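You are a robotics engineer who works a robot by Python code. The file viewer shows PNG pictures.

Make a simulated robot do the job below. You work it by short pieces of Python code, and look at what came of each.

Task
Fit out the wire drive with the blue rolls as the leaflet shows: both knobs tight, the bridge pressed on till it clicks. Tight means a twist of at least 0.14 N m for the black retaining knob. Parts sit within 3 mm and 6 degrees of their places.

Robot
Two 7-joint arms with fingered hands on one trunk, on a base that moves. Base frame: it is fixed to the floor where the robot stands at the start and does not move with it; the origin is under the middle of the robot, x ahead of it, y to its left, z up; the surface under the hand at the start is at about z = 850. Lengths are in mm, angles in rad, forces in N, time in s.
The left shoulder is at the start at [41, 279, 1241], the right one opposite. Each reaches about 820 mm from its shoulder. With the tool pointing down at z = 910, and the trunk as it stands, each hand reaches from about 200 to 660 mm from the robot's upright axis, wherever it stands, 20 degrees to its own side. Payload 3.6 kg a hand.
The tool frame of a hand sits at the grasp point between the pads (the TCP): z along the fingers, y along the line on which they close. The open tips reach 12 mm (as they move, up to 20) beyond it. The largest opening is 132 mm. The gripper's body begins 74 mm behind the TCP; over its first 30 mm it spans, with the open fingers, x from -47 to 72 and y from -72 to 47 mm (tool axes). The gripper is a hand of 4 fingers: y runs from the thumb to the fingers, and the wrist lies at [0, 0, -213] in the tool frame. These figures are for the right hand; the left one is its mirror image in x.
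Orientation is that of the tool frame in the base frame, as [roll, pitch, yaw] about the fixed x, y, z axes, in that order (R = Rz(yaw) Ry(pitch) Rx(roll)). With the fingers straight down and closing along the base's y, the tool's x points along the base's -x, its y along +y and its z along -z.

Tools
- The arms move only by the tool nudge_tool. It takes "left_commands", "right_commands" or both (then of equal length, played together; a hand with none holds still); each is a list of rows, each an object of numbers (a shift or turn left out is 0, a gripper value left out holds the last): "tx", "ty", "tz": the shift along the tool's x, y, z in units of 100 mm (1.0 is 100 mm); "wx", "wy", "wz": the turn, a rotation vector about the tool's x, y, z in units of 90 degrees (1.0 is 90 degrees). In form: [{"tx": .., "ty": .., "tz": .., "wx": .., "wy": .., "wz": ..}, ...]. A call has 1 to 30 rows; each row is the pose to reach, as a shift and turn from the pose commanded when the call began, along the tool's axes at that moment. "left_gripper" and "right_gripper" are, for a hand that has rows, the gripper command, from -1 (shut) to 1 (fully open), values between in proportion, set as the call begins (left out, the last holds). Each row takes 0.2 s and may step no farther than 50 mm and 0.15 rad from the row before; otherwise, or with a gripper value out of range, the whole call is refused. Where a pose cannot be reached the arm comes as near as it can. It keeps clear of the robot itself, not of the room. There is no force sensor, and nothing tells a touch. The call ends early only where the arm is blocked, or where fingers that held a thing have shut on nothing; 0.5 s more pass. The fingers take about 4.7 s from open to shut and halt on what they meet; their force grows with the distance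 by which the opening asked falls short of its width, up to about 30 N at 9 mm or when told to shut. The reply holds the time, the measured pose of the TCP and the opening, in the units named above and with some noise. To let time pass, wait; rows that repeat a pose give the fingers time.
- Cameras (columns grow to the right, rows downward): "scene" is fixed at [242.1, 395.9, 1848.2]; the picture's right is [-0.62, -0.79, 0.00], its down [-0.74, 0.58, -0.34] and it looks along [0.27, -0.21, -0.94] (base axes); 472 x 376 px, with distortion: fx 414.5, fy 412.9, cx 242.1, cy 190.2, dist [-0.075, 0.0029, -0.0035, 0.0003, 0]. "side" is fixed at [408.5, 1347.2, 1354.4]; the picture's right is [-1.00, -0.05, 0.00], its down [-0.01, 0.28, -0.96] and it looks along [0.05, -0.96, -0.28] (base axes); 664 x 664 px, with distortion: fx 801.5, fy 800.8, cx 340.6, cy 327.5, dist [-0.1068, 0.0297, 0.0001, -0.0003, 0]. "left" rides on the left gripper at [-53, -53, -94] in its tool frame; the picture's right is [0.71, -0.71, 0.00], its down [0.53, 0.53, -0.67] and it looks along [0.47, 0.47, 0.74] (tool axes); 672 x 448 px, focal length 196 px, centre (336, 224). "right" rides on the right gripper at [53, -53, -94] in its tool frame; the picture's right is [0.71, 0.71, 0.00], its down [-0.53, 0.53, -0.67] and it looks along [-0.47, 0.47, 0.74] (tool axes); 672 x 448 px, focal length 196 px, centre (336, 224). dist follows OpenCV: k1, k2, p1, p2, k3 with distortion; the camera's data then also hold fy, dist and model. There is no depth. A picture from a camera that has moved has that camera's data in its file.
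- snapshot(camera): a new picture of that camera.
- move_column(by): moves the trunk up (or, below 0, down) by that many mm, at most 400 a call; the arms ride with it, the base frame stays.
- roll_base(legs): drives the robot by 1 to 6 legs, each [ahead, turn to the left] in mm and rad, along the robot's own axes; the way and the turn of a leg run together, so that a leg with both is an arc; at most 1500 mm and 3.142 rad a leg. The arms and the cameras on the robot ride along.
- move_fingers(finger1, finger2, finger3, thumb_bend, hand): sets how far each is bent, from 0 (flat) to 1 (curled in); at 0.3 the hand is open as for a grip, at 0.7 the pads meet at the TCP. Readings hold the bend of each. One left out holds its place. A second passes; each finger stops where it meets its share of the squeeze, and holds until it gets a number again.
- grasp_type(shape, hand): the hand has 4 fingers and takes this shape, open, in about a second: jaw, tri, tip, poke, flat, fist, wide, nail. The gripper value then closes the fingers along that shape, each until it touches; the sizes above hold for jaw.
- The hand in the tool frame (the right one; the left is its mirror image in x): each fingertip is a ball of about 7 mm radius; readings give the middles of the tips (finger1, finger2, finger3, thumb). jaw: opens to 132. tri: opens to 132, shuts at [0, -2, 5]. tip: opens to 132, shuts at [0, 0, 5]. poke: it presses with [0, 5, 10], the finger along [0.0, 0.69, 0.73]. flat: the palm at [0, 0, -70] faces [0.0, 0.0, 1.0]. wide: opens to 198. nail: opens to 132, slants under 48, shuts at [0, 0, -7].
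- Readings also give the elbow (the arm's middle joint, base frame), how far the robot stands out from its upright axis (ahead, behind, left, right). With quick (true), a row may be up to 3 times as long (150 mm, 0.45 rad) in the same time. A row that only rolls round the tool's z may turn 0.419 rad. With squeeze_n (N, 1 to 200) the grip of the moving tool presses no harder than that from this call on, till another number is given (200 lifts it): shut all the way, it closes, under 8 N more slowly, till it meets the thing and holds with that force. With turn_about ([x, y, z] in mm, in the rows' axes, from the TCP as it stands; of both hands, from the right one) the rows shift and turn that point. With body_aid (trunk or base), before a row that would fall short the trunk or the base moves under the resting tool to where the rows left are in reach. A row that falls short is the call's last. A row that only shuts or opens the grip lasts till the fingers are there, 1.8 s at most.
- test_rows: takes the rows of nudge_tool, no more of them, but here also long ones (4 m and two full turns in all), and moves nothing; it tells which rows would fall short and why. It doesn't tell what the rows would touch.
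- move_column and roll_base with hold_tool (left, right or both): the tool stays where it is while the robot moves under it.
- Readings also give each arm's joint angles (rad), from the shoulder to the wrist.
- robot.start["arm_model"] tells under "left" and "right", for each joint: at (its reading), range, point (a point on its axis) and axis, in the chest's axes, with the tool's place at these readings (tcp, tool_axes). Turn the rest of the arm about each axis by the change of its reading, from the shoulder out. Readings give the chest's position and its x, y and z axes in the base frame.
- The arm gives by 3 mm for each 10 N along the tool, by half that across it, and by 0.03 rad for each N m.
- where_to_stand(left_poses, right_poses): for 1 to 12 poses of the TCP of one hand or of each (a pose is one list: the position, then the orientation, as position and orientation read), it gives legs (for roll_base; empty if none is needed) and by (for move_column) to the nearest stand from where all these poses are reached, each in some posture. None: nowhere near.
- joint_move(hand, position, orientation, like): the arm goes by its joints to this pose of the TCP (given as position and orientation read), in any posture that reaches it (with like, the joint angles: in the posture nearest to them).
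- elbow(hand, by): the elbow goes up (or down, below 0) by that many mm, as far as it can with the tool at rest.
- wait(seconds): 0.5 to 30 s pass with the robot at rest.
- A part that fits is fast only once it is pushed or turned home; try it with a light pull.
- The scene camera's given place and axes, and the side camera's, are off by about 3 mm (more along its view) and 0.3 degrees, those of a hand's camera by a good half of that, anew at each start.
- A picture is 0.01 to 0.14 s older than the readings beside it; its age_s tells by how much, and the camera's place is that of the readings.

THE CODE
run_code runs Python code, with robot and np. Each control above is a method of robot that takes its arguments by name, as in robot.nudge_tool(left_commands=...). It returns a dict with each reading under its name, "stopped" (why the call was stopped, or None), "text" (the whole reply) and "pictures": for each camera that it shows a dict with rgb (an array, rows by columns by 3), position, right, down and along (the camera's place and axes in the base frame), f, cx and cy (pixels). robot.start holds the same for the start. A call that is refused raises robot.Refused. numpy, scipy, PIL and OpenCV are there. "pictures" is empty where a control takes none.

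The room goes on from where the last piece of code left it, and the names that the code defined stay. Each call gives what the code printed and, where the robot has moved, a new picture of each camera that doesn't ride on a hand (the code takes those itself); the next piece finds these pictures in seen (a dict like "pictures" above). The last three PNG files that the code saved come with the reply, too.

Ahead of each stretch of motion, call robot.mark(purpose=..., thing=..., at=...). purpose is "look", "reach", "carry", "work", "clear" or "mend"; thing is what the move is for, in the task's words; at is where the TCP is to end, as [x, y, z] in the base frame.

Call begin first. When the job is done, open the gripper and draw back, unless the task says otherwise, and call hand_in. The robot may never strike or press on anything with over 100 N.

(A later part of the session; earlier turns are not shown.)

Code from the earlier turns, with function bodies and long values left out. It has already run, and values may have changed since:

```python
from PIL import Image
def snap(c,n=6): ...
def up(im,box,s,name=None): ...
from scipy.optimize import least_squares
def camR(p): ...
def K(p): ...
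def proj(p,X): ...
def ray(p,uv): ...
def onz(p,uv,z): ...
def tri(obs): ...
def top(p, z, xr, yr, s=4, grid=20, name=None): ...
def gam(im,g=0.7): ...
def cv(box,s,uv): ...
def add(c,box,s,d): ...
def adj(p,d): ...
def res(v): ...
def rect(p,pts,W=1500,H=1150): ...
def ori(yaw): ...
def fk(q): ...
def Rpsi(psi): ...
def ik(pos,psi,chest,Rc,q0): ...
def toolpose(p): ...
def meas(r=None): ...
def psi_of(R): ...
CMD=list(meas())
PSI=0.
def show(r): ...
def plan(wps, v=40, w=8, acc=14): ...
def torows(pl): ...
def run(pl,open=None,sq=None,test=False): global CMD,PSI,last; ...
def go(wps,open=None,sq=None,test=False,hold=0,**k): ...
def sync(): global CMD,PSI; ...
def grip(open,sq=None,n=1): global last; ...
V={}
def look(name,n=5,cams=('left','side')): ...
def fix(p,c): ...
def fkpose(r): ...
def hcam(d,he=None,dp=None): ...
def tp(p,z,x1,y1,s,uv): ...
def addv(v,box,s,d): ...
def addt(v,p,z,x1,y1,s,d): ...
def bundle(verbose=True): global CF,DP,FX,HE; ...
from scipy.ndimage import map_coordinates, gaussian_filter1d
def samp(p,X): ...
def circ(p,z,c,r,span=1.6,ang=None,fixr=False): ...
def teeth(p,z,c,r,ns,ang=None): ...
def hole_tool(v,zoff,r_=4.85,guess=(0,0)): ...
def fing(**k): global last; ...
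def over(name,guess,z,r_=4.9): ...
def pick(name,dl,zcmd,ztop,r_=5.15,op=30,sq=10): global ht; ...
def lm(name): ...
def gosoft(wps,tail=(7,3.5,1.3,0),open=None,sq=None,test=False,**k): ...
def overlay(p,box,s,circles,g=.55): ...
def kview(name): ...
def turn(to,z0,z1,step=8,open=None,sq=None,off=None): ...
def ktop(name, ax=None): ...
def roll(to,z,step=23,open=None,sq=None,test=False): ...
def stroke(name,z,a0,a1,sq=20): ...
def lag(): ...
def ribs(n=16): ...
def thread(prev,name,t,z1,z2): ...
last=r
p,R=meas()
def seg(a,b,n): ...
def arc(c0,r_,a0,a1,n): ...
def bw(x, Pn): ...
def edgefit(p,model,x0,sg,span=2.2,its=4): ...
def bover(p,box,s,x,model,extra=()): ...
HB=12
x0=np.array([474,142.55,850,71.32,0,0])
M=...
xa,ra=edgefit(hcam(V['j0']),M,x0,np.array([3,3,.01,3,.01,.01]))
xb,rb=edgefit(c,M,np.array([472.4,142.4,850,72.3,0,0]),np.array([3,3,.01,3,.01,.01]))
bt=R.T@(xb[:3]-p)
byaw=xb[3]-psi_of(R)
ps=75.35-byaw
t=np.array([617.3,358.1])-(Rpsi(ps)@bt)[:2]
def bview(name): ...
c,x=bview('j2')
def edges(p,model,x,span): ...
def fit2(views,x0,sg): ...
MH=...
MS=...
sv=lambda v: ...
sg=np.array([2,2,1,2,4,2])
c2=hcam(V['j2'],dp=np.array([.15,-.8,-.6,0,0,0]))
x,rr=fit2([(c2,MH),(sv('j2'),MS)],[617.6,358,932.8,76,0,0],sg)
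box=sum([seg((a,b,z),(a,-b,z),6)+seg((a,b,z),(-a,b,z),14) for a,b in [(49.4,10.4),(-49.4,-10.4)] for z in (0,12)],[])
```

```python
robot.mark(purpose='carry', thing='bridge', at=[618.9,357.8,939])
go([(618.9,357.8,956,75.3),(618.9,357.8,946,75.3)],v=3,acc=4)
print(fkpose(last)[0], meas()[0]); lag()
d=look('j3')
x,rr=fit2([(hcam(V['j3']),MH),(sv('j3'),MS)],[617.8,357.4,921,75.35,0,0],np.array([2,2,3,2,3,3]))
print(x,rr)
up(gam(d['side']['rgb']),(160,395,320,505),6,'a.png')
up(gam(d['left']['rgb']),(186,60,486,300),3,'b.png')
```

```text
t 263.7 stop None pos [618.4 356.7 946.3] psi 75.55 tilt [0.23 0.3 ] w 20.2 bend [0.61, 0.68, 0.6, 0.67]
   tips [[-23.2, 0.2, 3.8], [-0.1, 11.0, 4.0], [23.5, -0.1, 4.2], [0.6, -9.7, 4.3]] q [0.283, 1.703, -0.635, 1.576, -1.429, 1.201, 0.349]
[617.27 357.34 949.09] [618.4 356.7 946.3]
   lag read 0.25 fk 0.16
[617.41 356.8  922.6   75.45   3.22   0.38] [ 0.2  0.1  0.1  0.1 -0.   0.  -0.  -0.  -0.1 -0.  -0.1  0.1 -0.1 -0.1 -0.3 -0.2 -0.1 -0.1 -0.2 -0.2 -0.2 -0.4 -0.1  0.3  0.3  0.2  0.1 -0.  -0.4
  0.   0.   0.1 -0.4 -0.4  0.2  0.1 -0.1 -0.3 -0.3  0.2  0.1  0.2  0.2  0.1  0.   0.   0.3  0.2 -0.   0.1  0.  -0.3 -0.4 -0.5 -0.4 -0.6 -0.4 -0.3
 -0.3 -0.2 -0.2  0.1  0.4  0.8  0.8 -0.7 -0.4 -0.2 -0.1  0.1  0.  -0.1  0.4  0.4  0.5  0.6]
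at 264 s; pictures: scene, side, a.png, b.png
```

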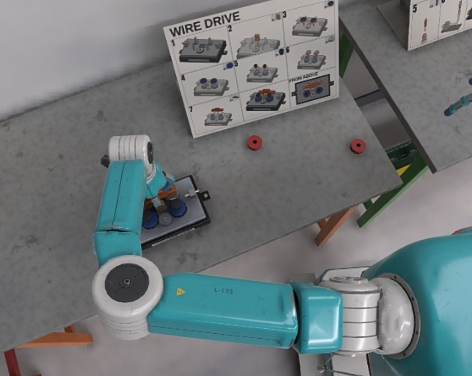

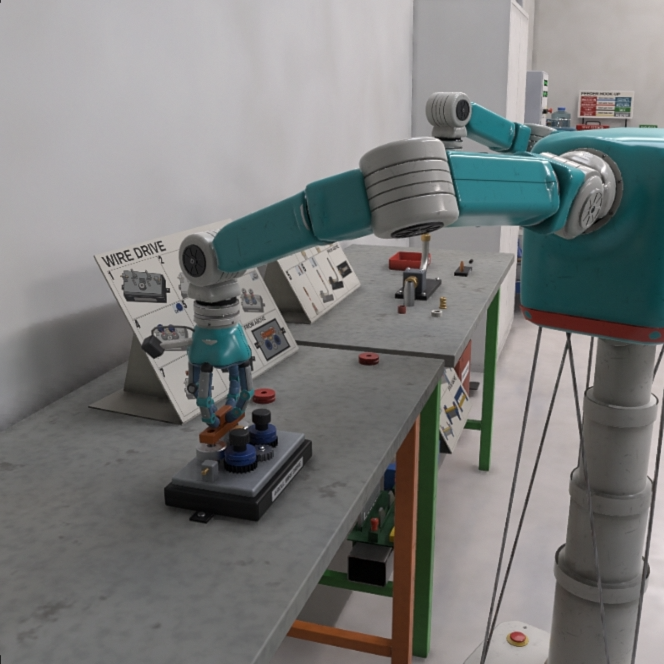

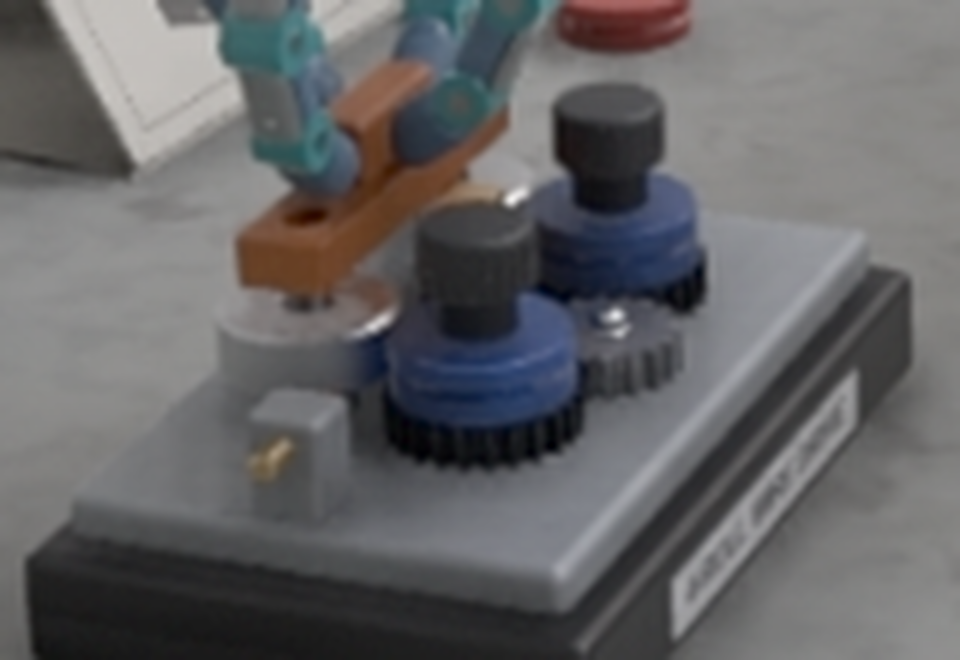

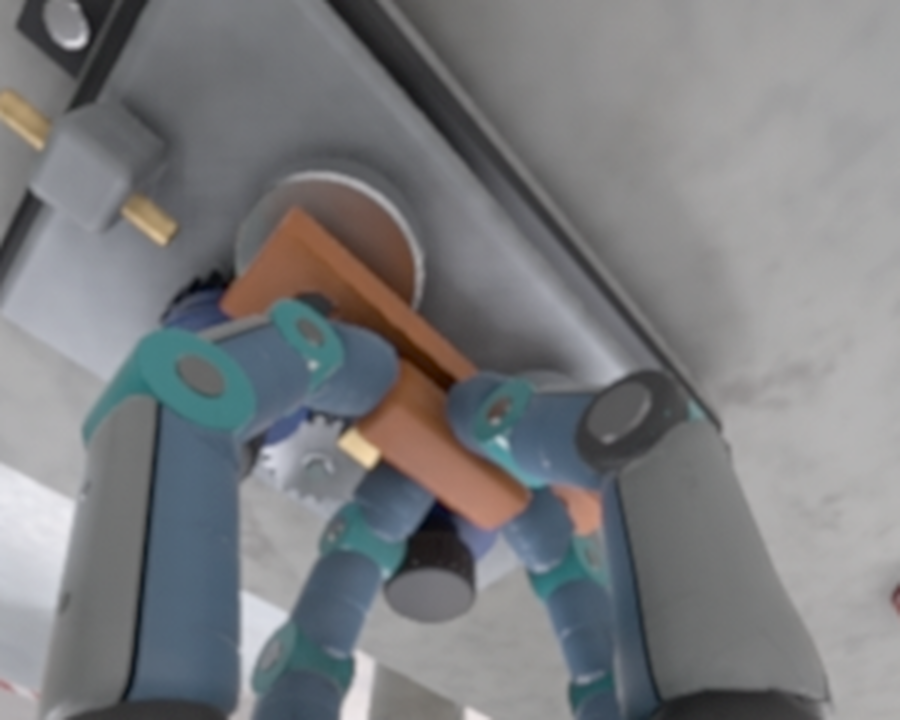

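```python
robot.mark(purpose='work', thing='bridge', at=[618.9,357.8,937])
go([(618.9,357.9,937,75.3)],v=3,acc=4)
print(fkpose(last)[0], meas()[0]); lag()
d=look('j4')
x,rr=fit2([(hcam(V['j4']),MH),(sv('j4'),MS)],[617.8,357.4,meas()[0][2]-24,75.35,0,0],np.array([2,2,3,2,3,3]))
print(x,rr)
up(gam(d['side']['rgb']),(160,395,320,505),6,'a.png')
up(gam(d['left']['rgb']),(186,60,486,300),3,'b.png')
```

```text
t 265.0 stop None pos [618.5 357.4 937.7] psi 75.21 tilt [-0.1  -0.03] w 20.2 bend [0.61, 0.68, 0.6, 0.67]
   tips [[-23.2, 0.2, 3.8], [-0.1, 11.0, 4.0], [24.4, -0.5, 2.6], [0.1, -9.3, 4.0]] q [0.281, 1.682, -0.642, 1.56, -1.438, 1.196, 0.337]
[617.2  358.12 938.18] [618.5 357.4 937.7]
   lag read -0.09 fk -0.09
[619.02 356.88 915.29  77.46   6.94   2.84] [-0.2 -0.3 -0.4 -0.1 -0.2 -0.3 -0.1  0.1 -0.1  0.2  0.3  0.3  0.   0.2  0.2  0.1  0.2  0.3  0.4  0.4 -0.7 -0.1  0.3  0.3  0.4  0.7  0.7  0.7 -1.3
 -1.2 -1.3 -0.4 -0.5 -0.7 -0.2 -0.  -0.3 -0.3 -0.3  0.5  0.  -0.  -0.  -0.3 -0.2 -0.4 -0.2  0.5  0.9  0.7  0.2 -0.4  0.2  1.   1.   0.4 -1.  -0.1
  0.1  0.   0.1 -0.2 -1.1 -1.2 -1.1 -0.  -0.3 -1.  -0.7 -0.4 -0.5 -0.5 -0.   0.1  0.2 -0.1]
at 265 s; pictures: scene, side, a.png, b.png
```

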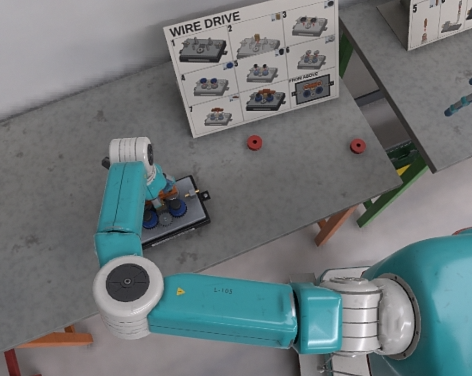

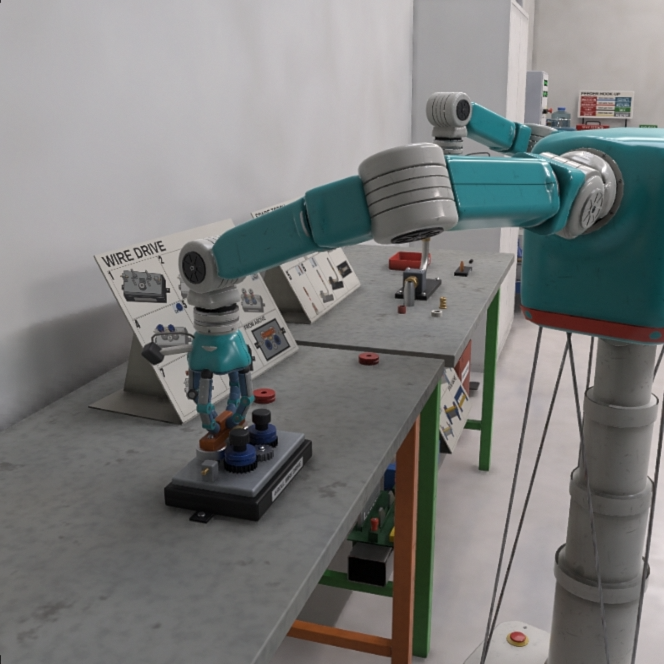

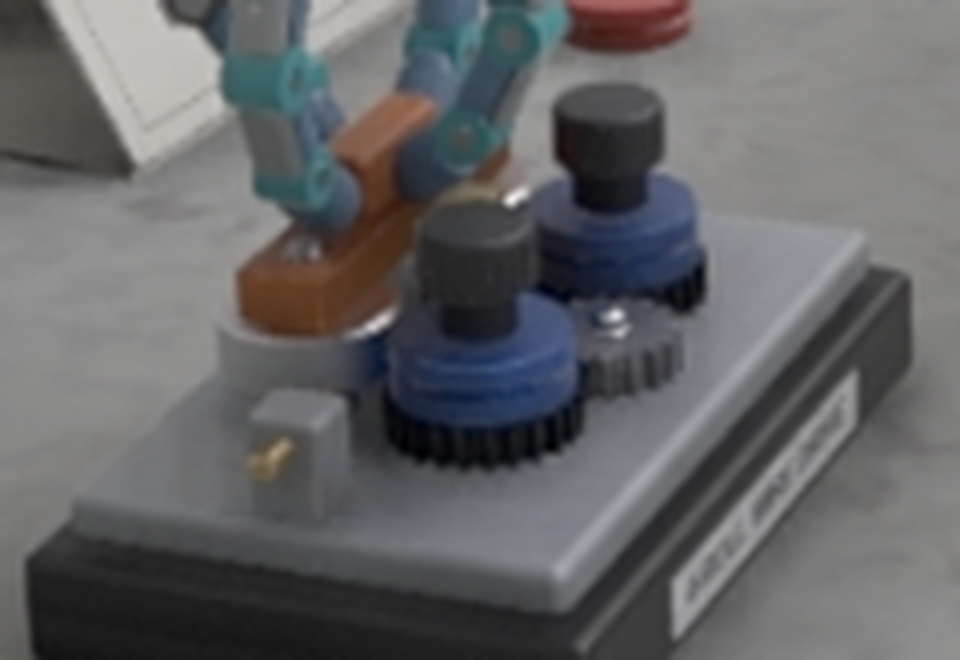

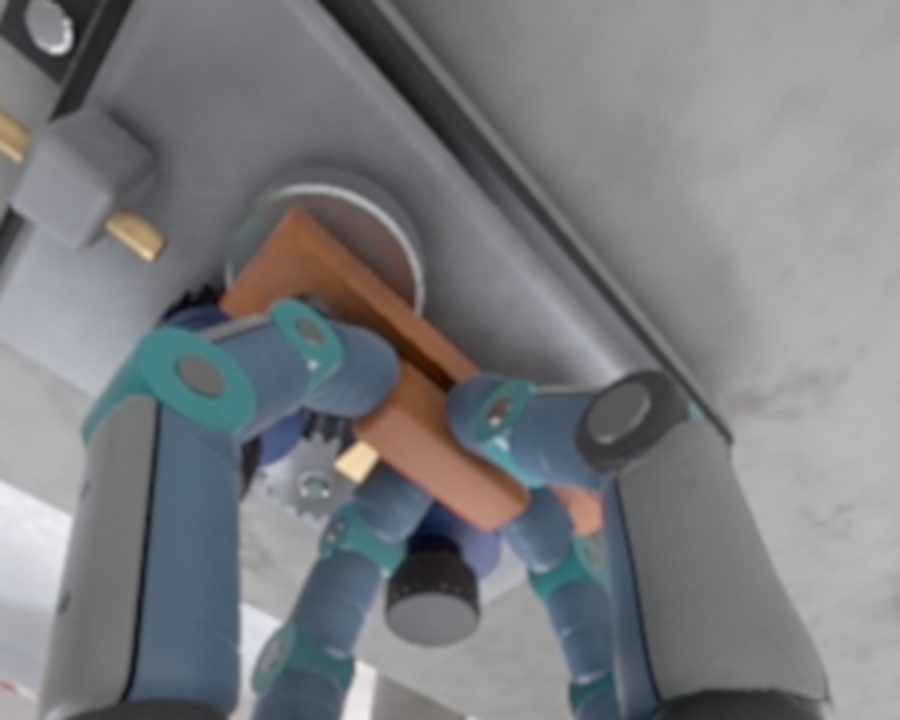

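```python
robot.mark(purpose='work', thing='bridge', at=[618.9,357.9,930])
go([(618.9,357.9,930,75.3)],v=3,acc=4)
print(fkpose(last)[0], meas()[0]); lag()
d=look('j5')
print('cam',toolpose(d['left'])[0], 'prev', toolpose(V['j4']['left'])[0], toolpose(V['j3']['left'])[0], toolpose(V['j2']['left'])[0])
up(gam(d['side']['rgb']),(160,395,320,505),6,'a.png')
up(gam(d['left']['rgb']),(186,60,486,300),3,'b.png')
```

```text
t 266.1 stop None pos [618.4 357.4 937.3] psi 75.26 tilt [0.23 0.06] w 20.8 bend [0.61, 0.68, 0.6, 0.67]
   tips [[-23.2, 0.2, 3.8], [-0.1, 11.0, 4.0], [24.4, -0.5, 2.6], [0.1, -9.3, 4.0]] q [0.281, 1.679, -0.642, 1.559, -1.443, 1.192, 0.337]
[616.87 356.87 939.23] [618.4 357.4 937.3]
   lag read -0.04 fk -0.19
cam [619.68 358.84 936.5 ] prev [619.63 359.49 937.09] [619.19 357.68 945.48] [619.47 357.17 955.8 ]
at 266 s; pictures: scene, side, a.png, b.png
```

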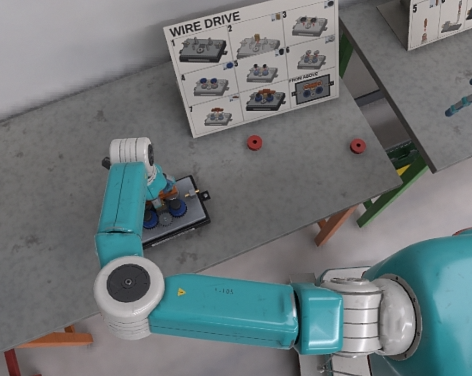

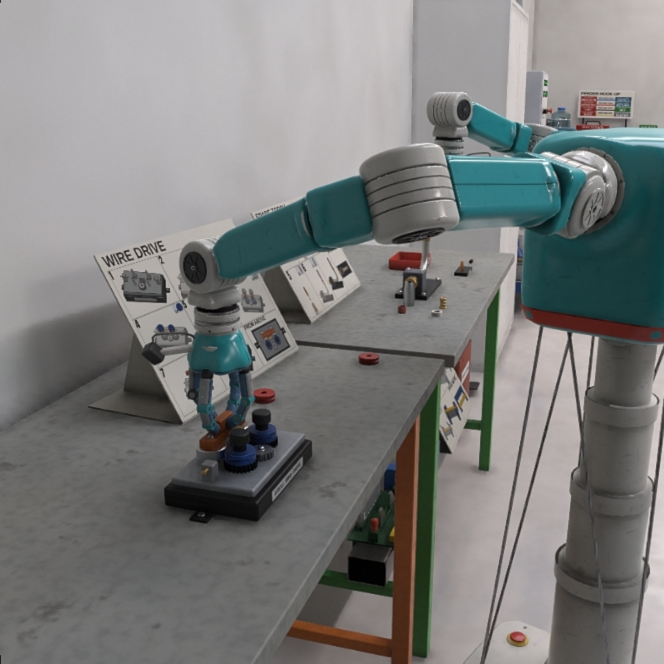

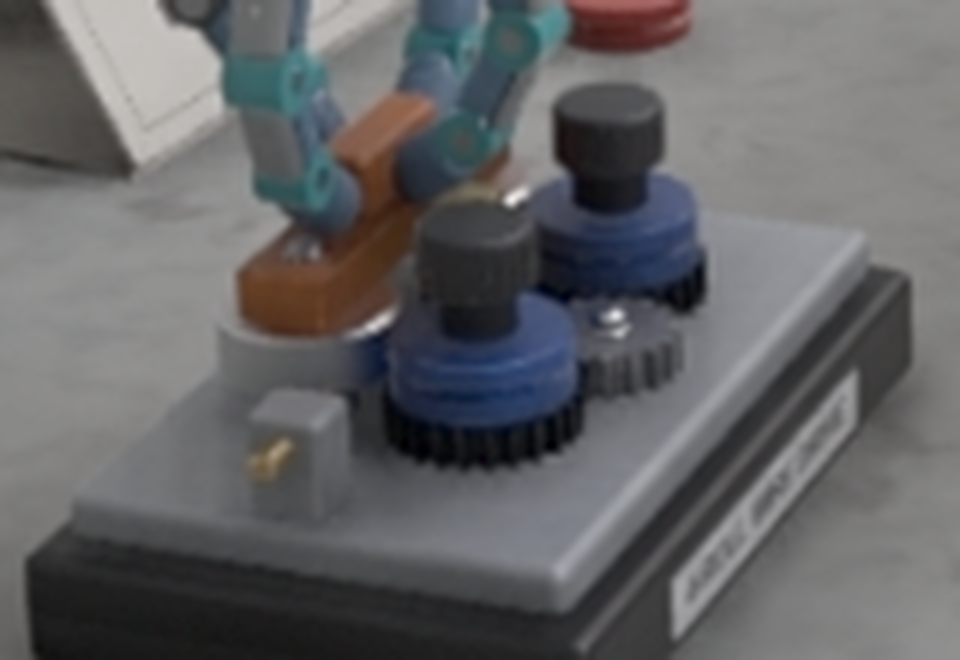

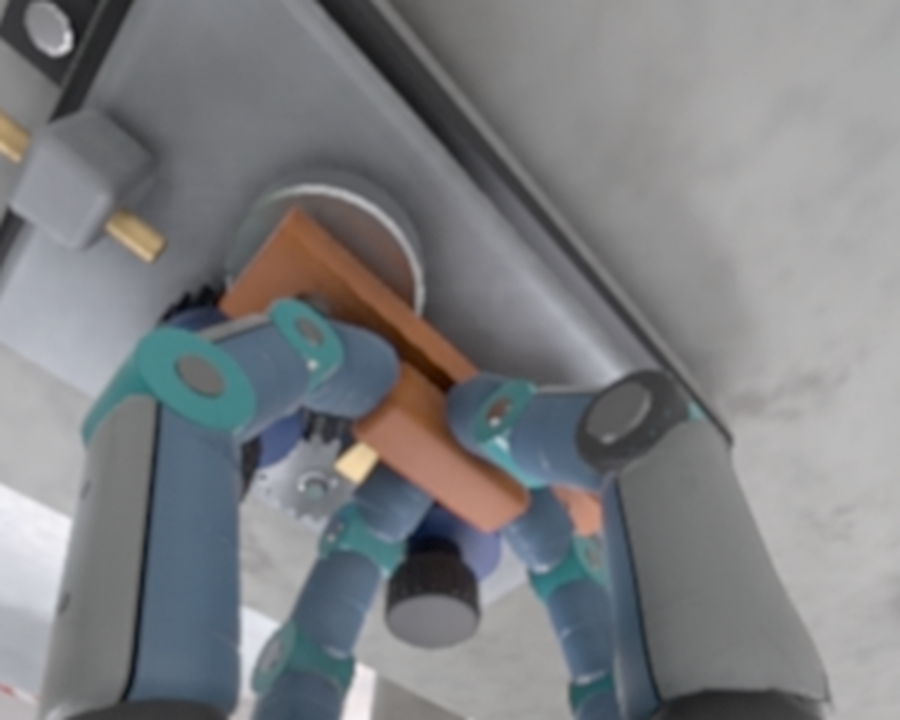

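```python
robot.mark(purpose='work', thing='bridge', at=[618.9,357.9,940.5])
go([(618.9,357.9,940.5,75.3)],v=4,acc=4)
print(fkpose(last)[0], meas()[0]); lag()
d=look('j6')
print('cam',toolpose(d['left'])[0])
import cv2
def shift(a,b,box):
    x0,y0,x1,y1=box
    A=np.float32(np.asarray(a)[y0:y1,x0:x1]).mean(2);B=np.float32(np.asarray(b)[y0:y1,x0:x1]).mean(2)
    W=np.eye(2,3,dtype=np.float32)
    cc,W=cv2.findTransformECC(A,B,W,cv2.MOTION_TRANSLATION,(3,200,1e-6),None,1)
    return np.round(W[:,2],2),round(cc,3)
for n in ('j3','j4','j6'):
    print(n,'side bridge',shift(V['j5']['side']['rgb'],V[n]['side']['rgb'],(196,432,222,452)),'side hand',shift(V['j5']['side']['rgb'],V[n]['side']['rgb'],(195,330,245,370)),'elbow',shift(V['j5']['side']['rgb'],V[n]['side']['rgb'],(365,150,455,235)),
      'hand cam socket',shift(V['j5']['left']['rgb'],V[n]['left']['rgb'],(186,90,246,152)),'hand cam ridge',shift(V['j5']['left']['rgb'],V[n]['left']['rgb'],(310,185,365,240)))
up(gam(d['side']['rgb']),(160,395,320,505),6,'a.png')
up(gam(d['left']['rgb']),(186,60,486,300),3,'b.png')
```

```text
t 267.4 stop None pos [618.5 357.4 937.9] psi 75.15 tilt [-0.13  0.09] w 20.6 bend [0.61, 0.68, 0.6, 0.67]
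   tips [[-23.2, 0.2, 3.8], [-0.1, 11.0, 4.0], [24.4, -0.5, 2.6], [0.1, -9.3, 4.0]] q [0.279, 1.686, -0.642, 1.564, -1.436, 1.194, 0.337]
[617.35 357.54 939.9 ] [618.5 357.4 937.9]
   lag read -0.15 fk -0.17
cam [618.9  358.69 937.27]
j3 side bridge (array([-0.26, -7.23], dtype=float32), 0.824) side hand (array([-0.32, -6.48], dtype=float32), 0.935) elbow (array([-0.52, -6.27], dtype=float32), 0.959) hand cam socket (array([ 5.86, -5.08], dtype=float32), 0.964) hand cam ridge (array([ 0.43, -0.51], dtype=float32), 0.97)
j4 side bridge (array([-0.01, -0.02], dtype=float32), 1.0) side hand (array([-0.46, -0.24], dtype=float32), 0.969) elbow (array([-1.14, -0.31], dtype=float32), 0.984) hand cam socket (array([ 0.18, -0.34], dtype=float32), 0.987) hand cam ridge (array([ 0.1 , -0.14], dtype=float32), 0.996)
j6 side bridge (array([ 0., -0.], dtype=float32), 0.999) side hand (array([-0.54, -0.33], dtype=float32), 0.97) elbow (array([-1.45, -0.88], dtype=float32), 0.986) hand cam socket (array([ 0.41, -0.51], dtype=float32), 0.988) hand cam ridge (array([ 0.16, -0.21], dtype=float32), 0.993)
at 267 s; pictures: scene, side, a.png, b.png
```

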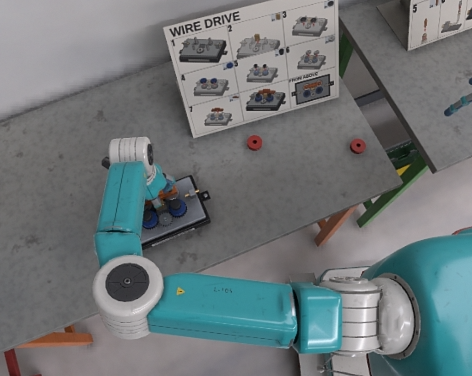

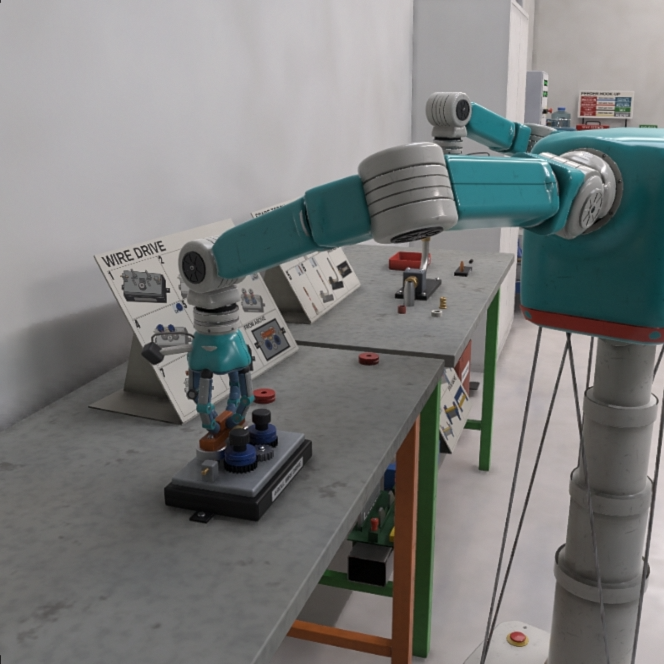

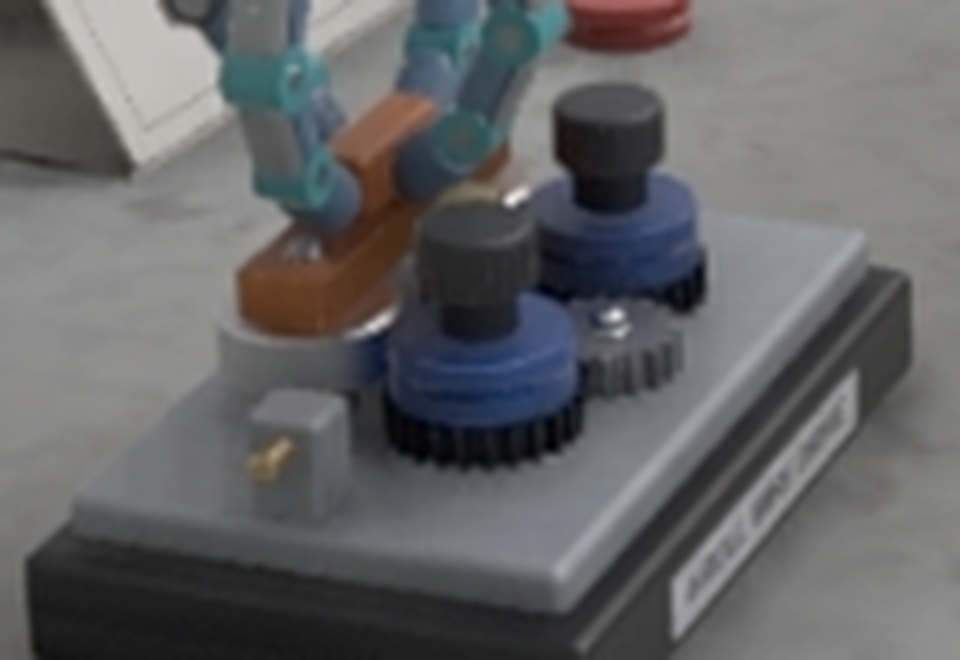

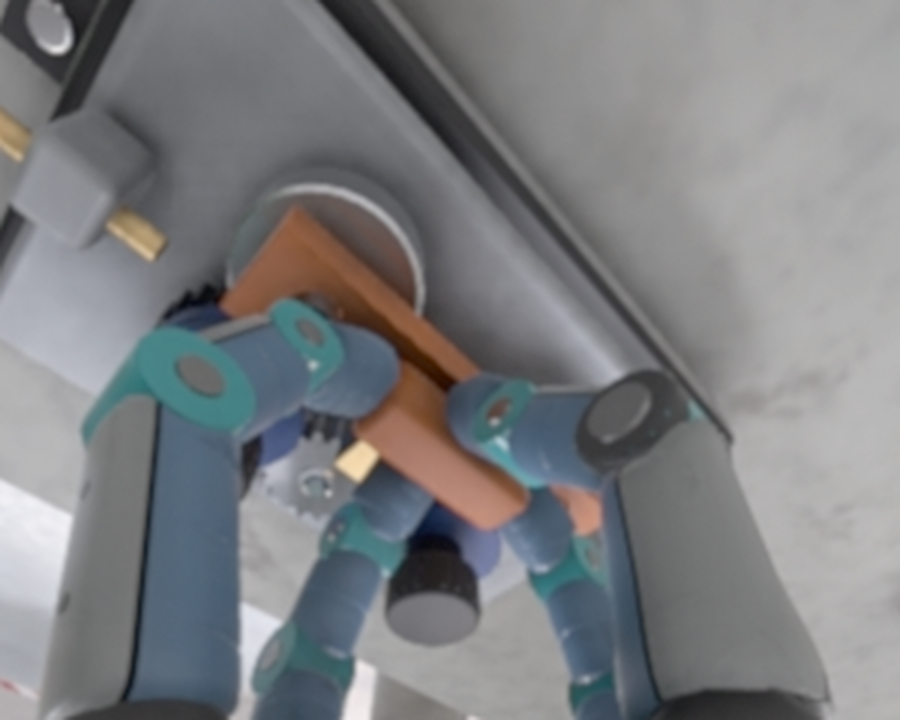

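```python
S=sv('j5')
def mmpx(P):
    P=np.array(P,float); return 1/(proj(S,P[None])[0,1]-proj(S,(P+[0,0,1])[None])[0,1])
k=mmpx((618,400,1050)); print('mm/px',k, proj(S,np.array([[618,400,1050.]])))
def shift0(a,b,box,dy):
    x0,y0,x1,y1=box
    A=np.float32(np.asarray(a)[y0:y1,x0:x1]).mean(2);B=np.float32(np.asarray(b)[y0+dy:y1+dy,x0:x1]).mean(2)
    W=np.eye(2,3,dtype=np.float32)
    cc,W=cv2.findTransformECC(A,B,W,cv2.MOTION_TRANSLATION,(3,200,1e-6),None,3)
    return W[0,2],W[1,2]+dy,cc
for n,c,dy in (('j2',958.5,-15),('j3',946,-6),('j4',937,0),('j5',930,0),('j6',940.5,0)):
    s=shift0(V['j6']['side']['rgb'],V[n]['side']['rgb'],(198,325,240,368),dy)
    print(n,c,np.round(s,2),'height over j6 %.2f'%(-s[1]*k),'cmd-height %.2f'%(c+s[1]*k))
```

```text
mm/px 1.3184893447442378 [[211.1  348.33]]
j2 958.5 [ -0.7  -14.35   0.99] height over j6 18.91 cmd-height 939.59
j3 946 [ 0.2  -6.19  0.98] height over j6 8.16 cmd-height 937.84
j4 937 [0.05 0.18 1.  ] height over j6 -0.24 cmd-height 937.24
j5 930 [0.47 0.39 0.94] height over j6 -0.52 cmd-height 930.52
j6 940.5 [-0.  0.  1.] height over j6 -0.00 cmd-height 940.50
at 267 s; pictures: none, as the robot has not moved
```

```python
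robot.mark(purpose='work', thing='bridge', at=[618.9,357.9,942.3])
go([(618.9,357.9,942.3,75.3)],v=4,acc=4)
print(fkpose(last)[0], meas()[0])
d=look('j7')
for n in ('j6','j7'):
    print(n,'side bridge',shift(V['j5']['side']['rgb'],V[n]['side']['rgb'],(196,432,222,452)),'side hand',shift(V['j5']['side']['rgb'],V[n]['side']['rgb'],(195,330,245,370)),'elbow',shift(V['j5']['side']['rgb'],V[n]['side']['rgb'],(365,150,455,235)),
      'hand cam socket',shift(V['j5']['left']['rgb'],V[n]['left']['rgb'],(186,90,246,152)),'hand cam ridge',shift(V['j5']['left']['rgb'],V[n]['left']['rgb'],(310,185,365,240)))
up(gam(d['side']['rgb']),(160,395,320,505),6,'a.png')
```

```text
t 268.1 stop None pos [618.5 357.5 938.1] psi 75.15 tilt [-0.18  0.11] w 20.5 bend [0.61, 0.68, 0.6, 0.67]
   tips [[-23.2, 0.2, 3.8], [-0.1, 11.0, 4.0], [24.4, -0.5, 2.6], [0.1, -9.3, 4.0]] q [0.279, 1.688, -0.641, 1.564, -1.435, 1.196, 0.339]
[617.71 358.09 940.58] [618.5 357.5 938.1]
j6 side bridge (array([ 0., -0.], dtype=float32), 0.999) side hand (array([-0.54, -0.33], dtype=float32), 0.97) elbow (array([-1.45, -0.88], dtype=float32), 0.986) hand cam socket (array([ 0.41, -0.51], dtype=float32), 0.988) hand cam ridge (array([ 0.16, -0.21], dtype=float32), 0.993)
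j7 side bridge (array([ 0.  , -0.01], dtype=float32), 0.999) side hand (array([-0.68, -0.55], dtype=float32), 0.994) elbow (array([-1.77, -1.12], dtype=float32), 0.99) hand cam socket (array([ 0.6 , -0.48], dtype=float32), 0.982) hand cam ridge (array([ 0.13, -0.27], dtype=float32), 0.988)
at 268 s; pictures: scene, side, a.png
```

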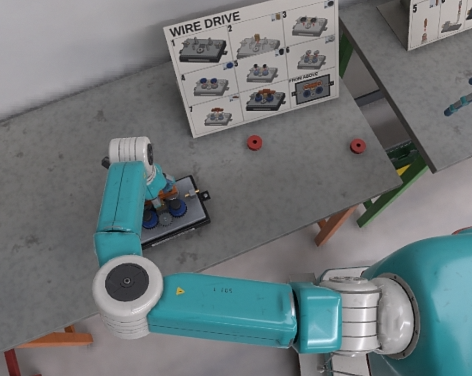

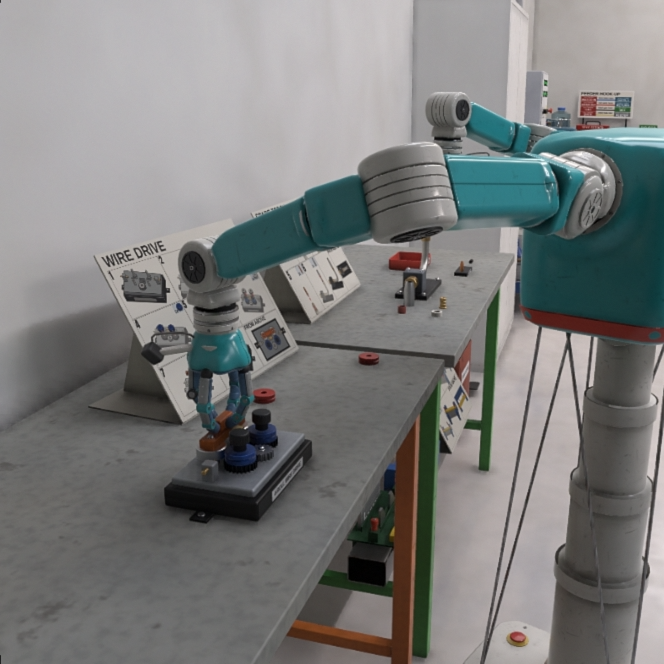

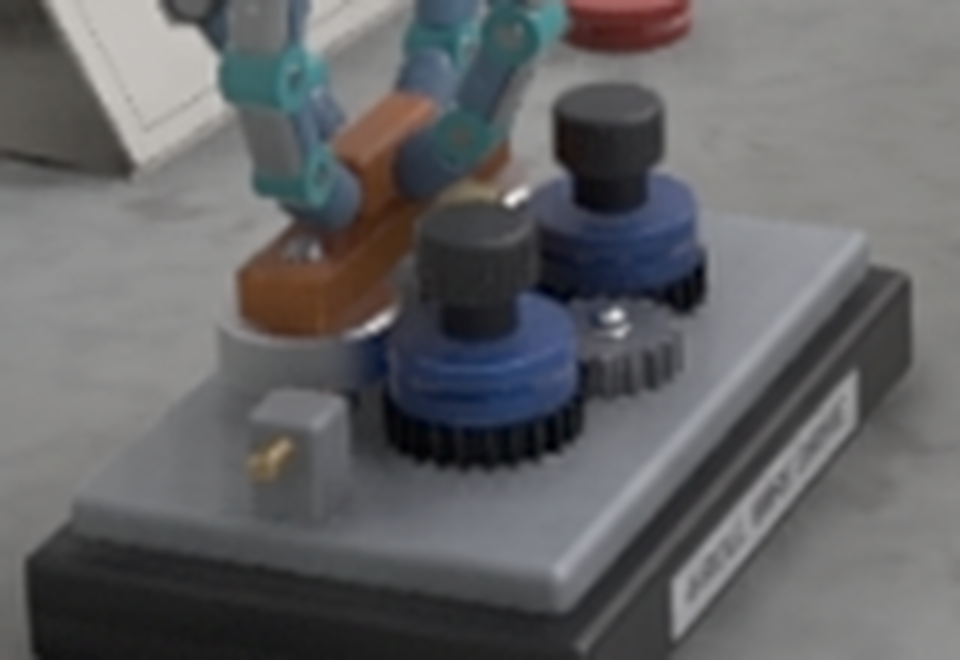

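```python
W=[(618.9,357.9,985,75.3),(595,365,1060,75.3)]
robot.mark(purpose='clear', thing='bridge', at=[595,365,1060])
grip(50)
go(W,open=80)
d=look('end',cams=('left','side','scene'))
print('bridge shift',shift(V['j5']['side']['rgb'],d['side']['rgb'],(196,439,218,452)))
up(gam(d['side']['rgb']),(160,395,320,505),6,'a.png')
up(gam(d['left']['rgb']),(186,160,486,400),4,'b.png')
up(gam(d['scene']['rgb']),(110,0,360,260),4,'c.png')
```

```text
t 269.6 stop None pos [617.9 357.7 941.5] psi 75.26 tilt [-0.13  0.09] w 51.0 bend [0.54, 0.55, 0.54, 0.55]
   tips [[-32.9, -0.7, 4.5], [0.6, 32.3, 5.0], [33.2, -0.5, 5.1], [0.0, -31.4, 5.1]] q [0.283, 1.689, -0.639, 1.562, -1.433, 1.199, 0.339]
t 271.2 stop None pos [ 596.5  363.1 1059.5] psi 75.15 tilt [-0.13  0.09] w 79.2 bend [0.46, 0.46, 0.46, 0.46]
   tips [[-46.7, -0.3, 4.9], [0.6, 46.4, 4.9], [46.4, 0.0, 5.0], [0.1, -45.5, 5.0]] q [0.274, 2.025, -0.59, 1.688, -1.134, 1.243, 0.274]
bridge shift (array([0.01, 0.99], dtype=float32), 0.905)
at 271 s; pictures: scene, side, a.png, b.png, c.png
```

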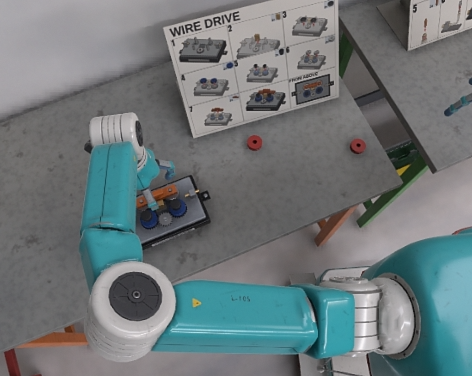

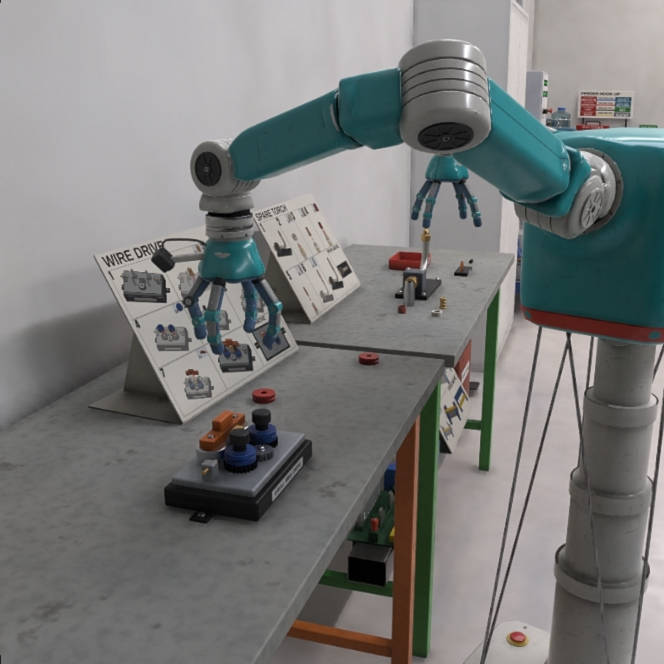

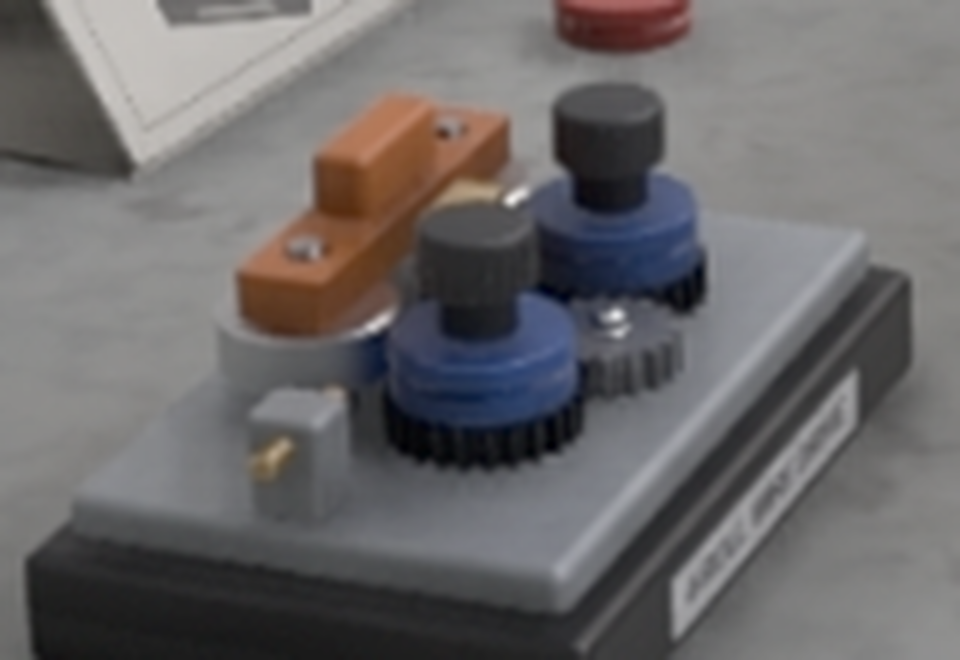

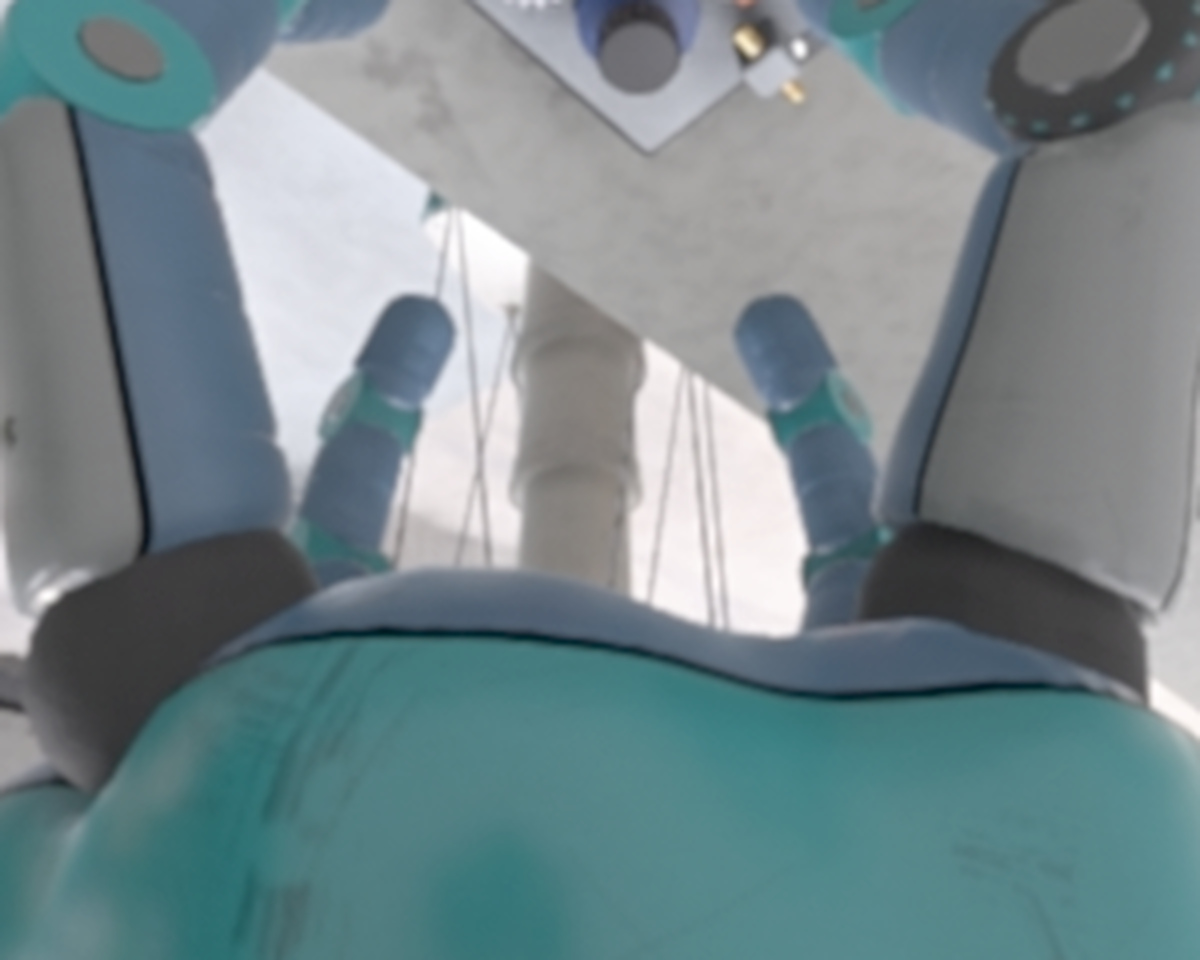

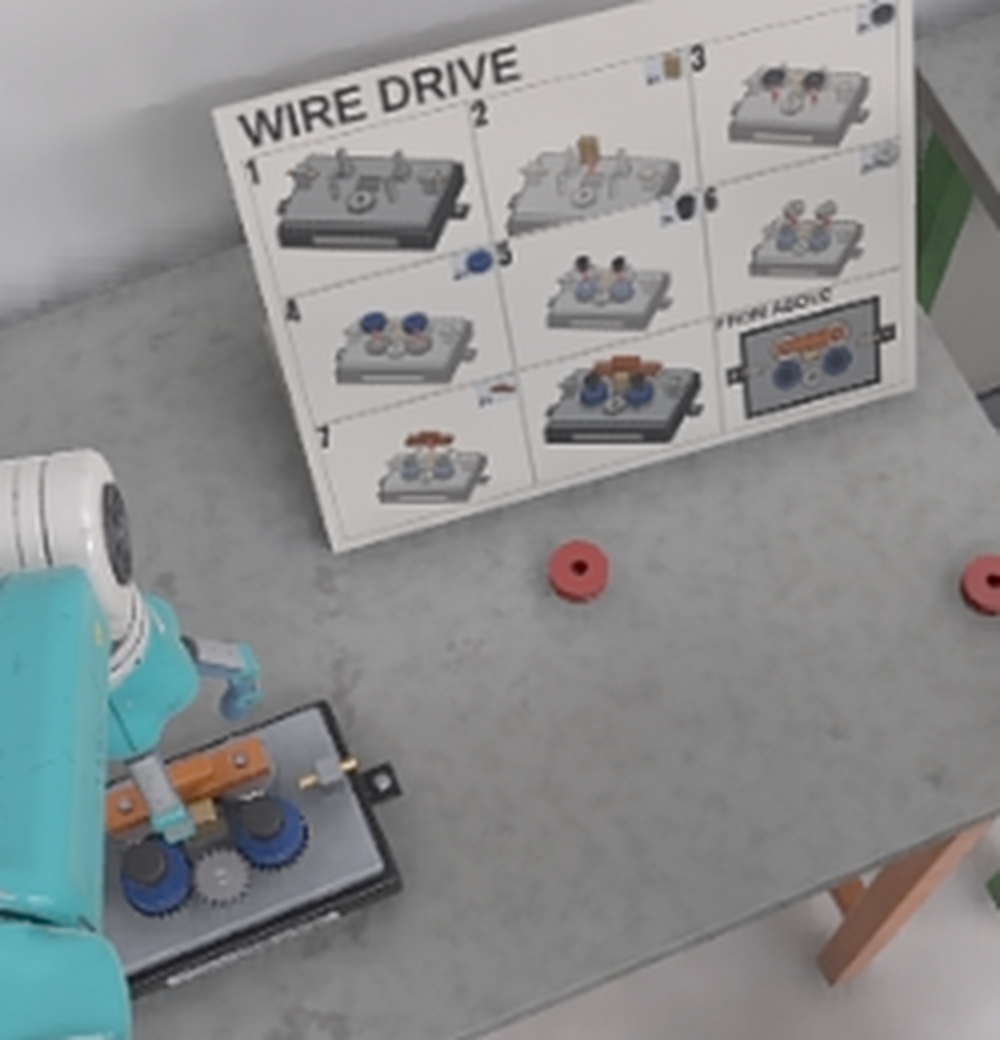

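```python
d=V['end']
up(gam(d['left']['rgb']),(256,40,436,210),6,'a.png')
s0=robot.start['pictures']['side']['rgb']; s1=np.uint8(d['side']['rgb'])
Image.fromarray(np.vstack([s0[180:530,80:530],s1[180:530,80:530]])).resize((900,1400),Image.LANCZOS).save('b.png')
a=np.uint8(V['j5']['side']['rgb'])[405:470,190:255]; b=s1[405:470,190:255]
Image.fromarray(np.uint8(gam(np.hstack([a,b])))).resize((1300,650),Image.LANCZOS).save('c.png')
```

```text
at 271 s; pictures: a.png, b.png, c.png
```

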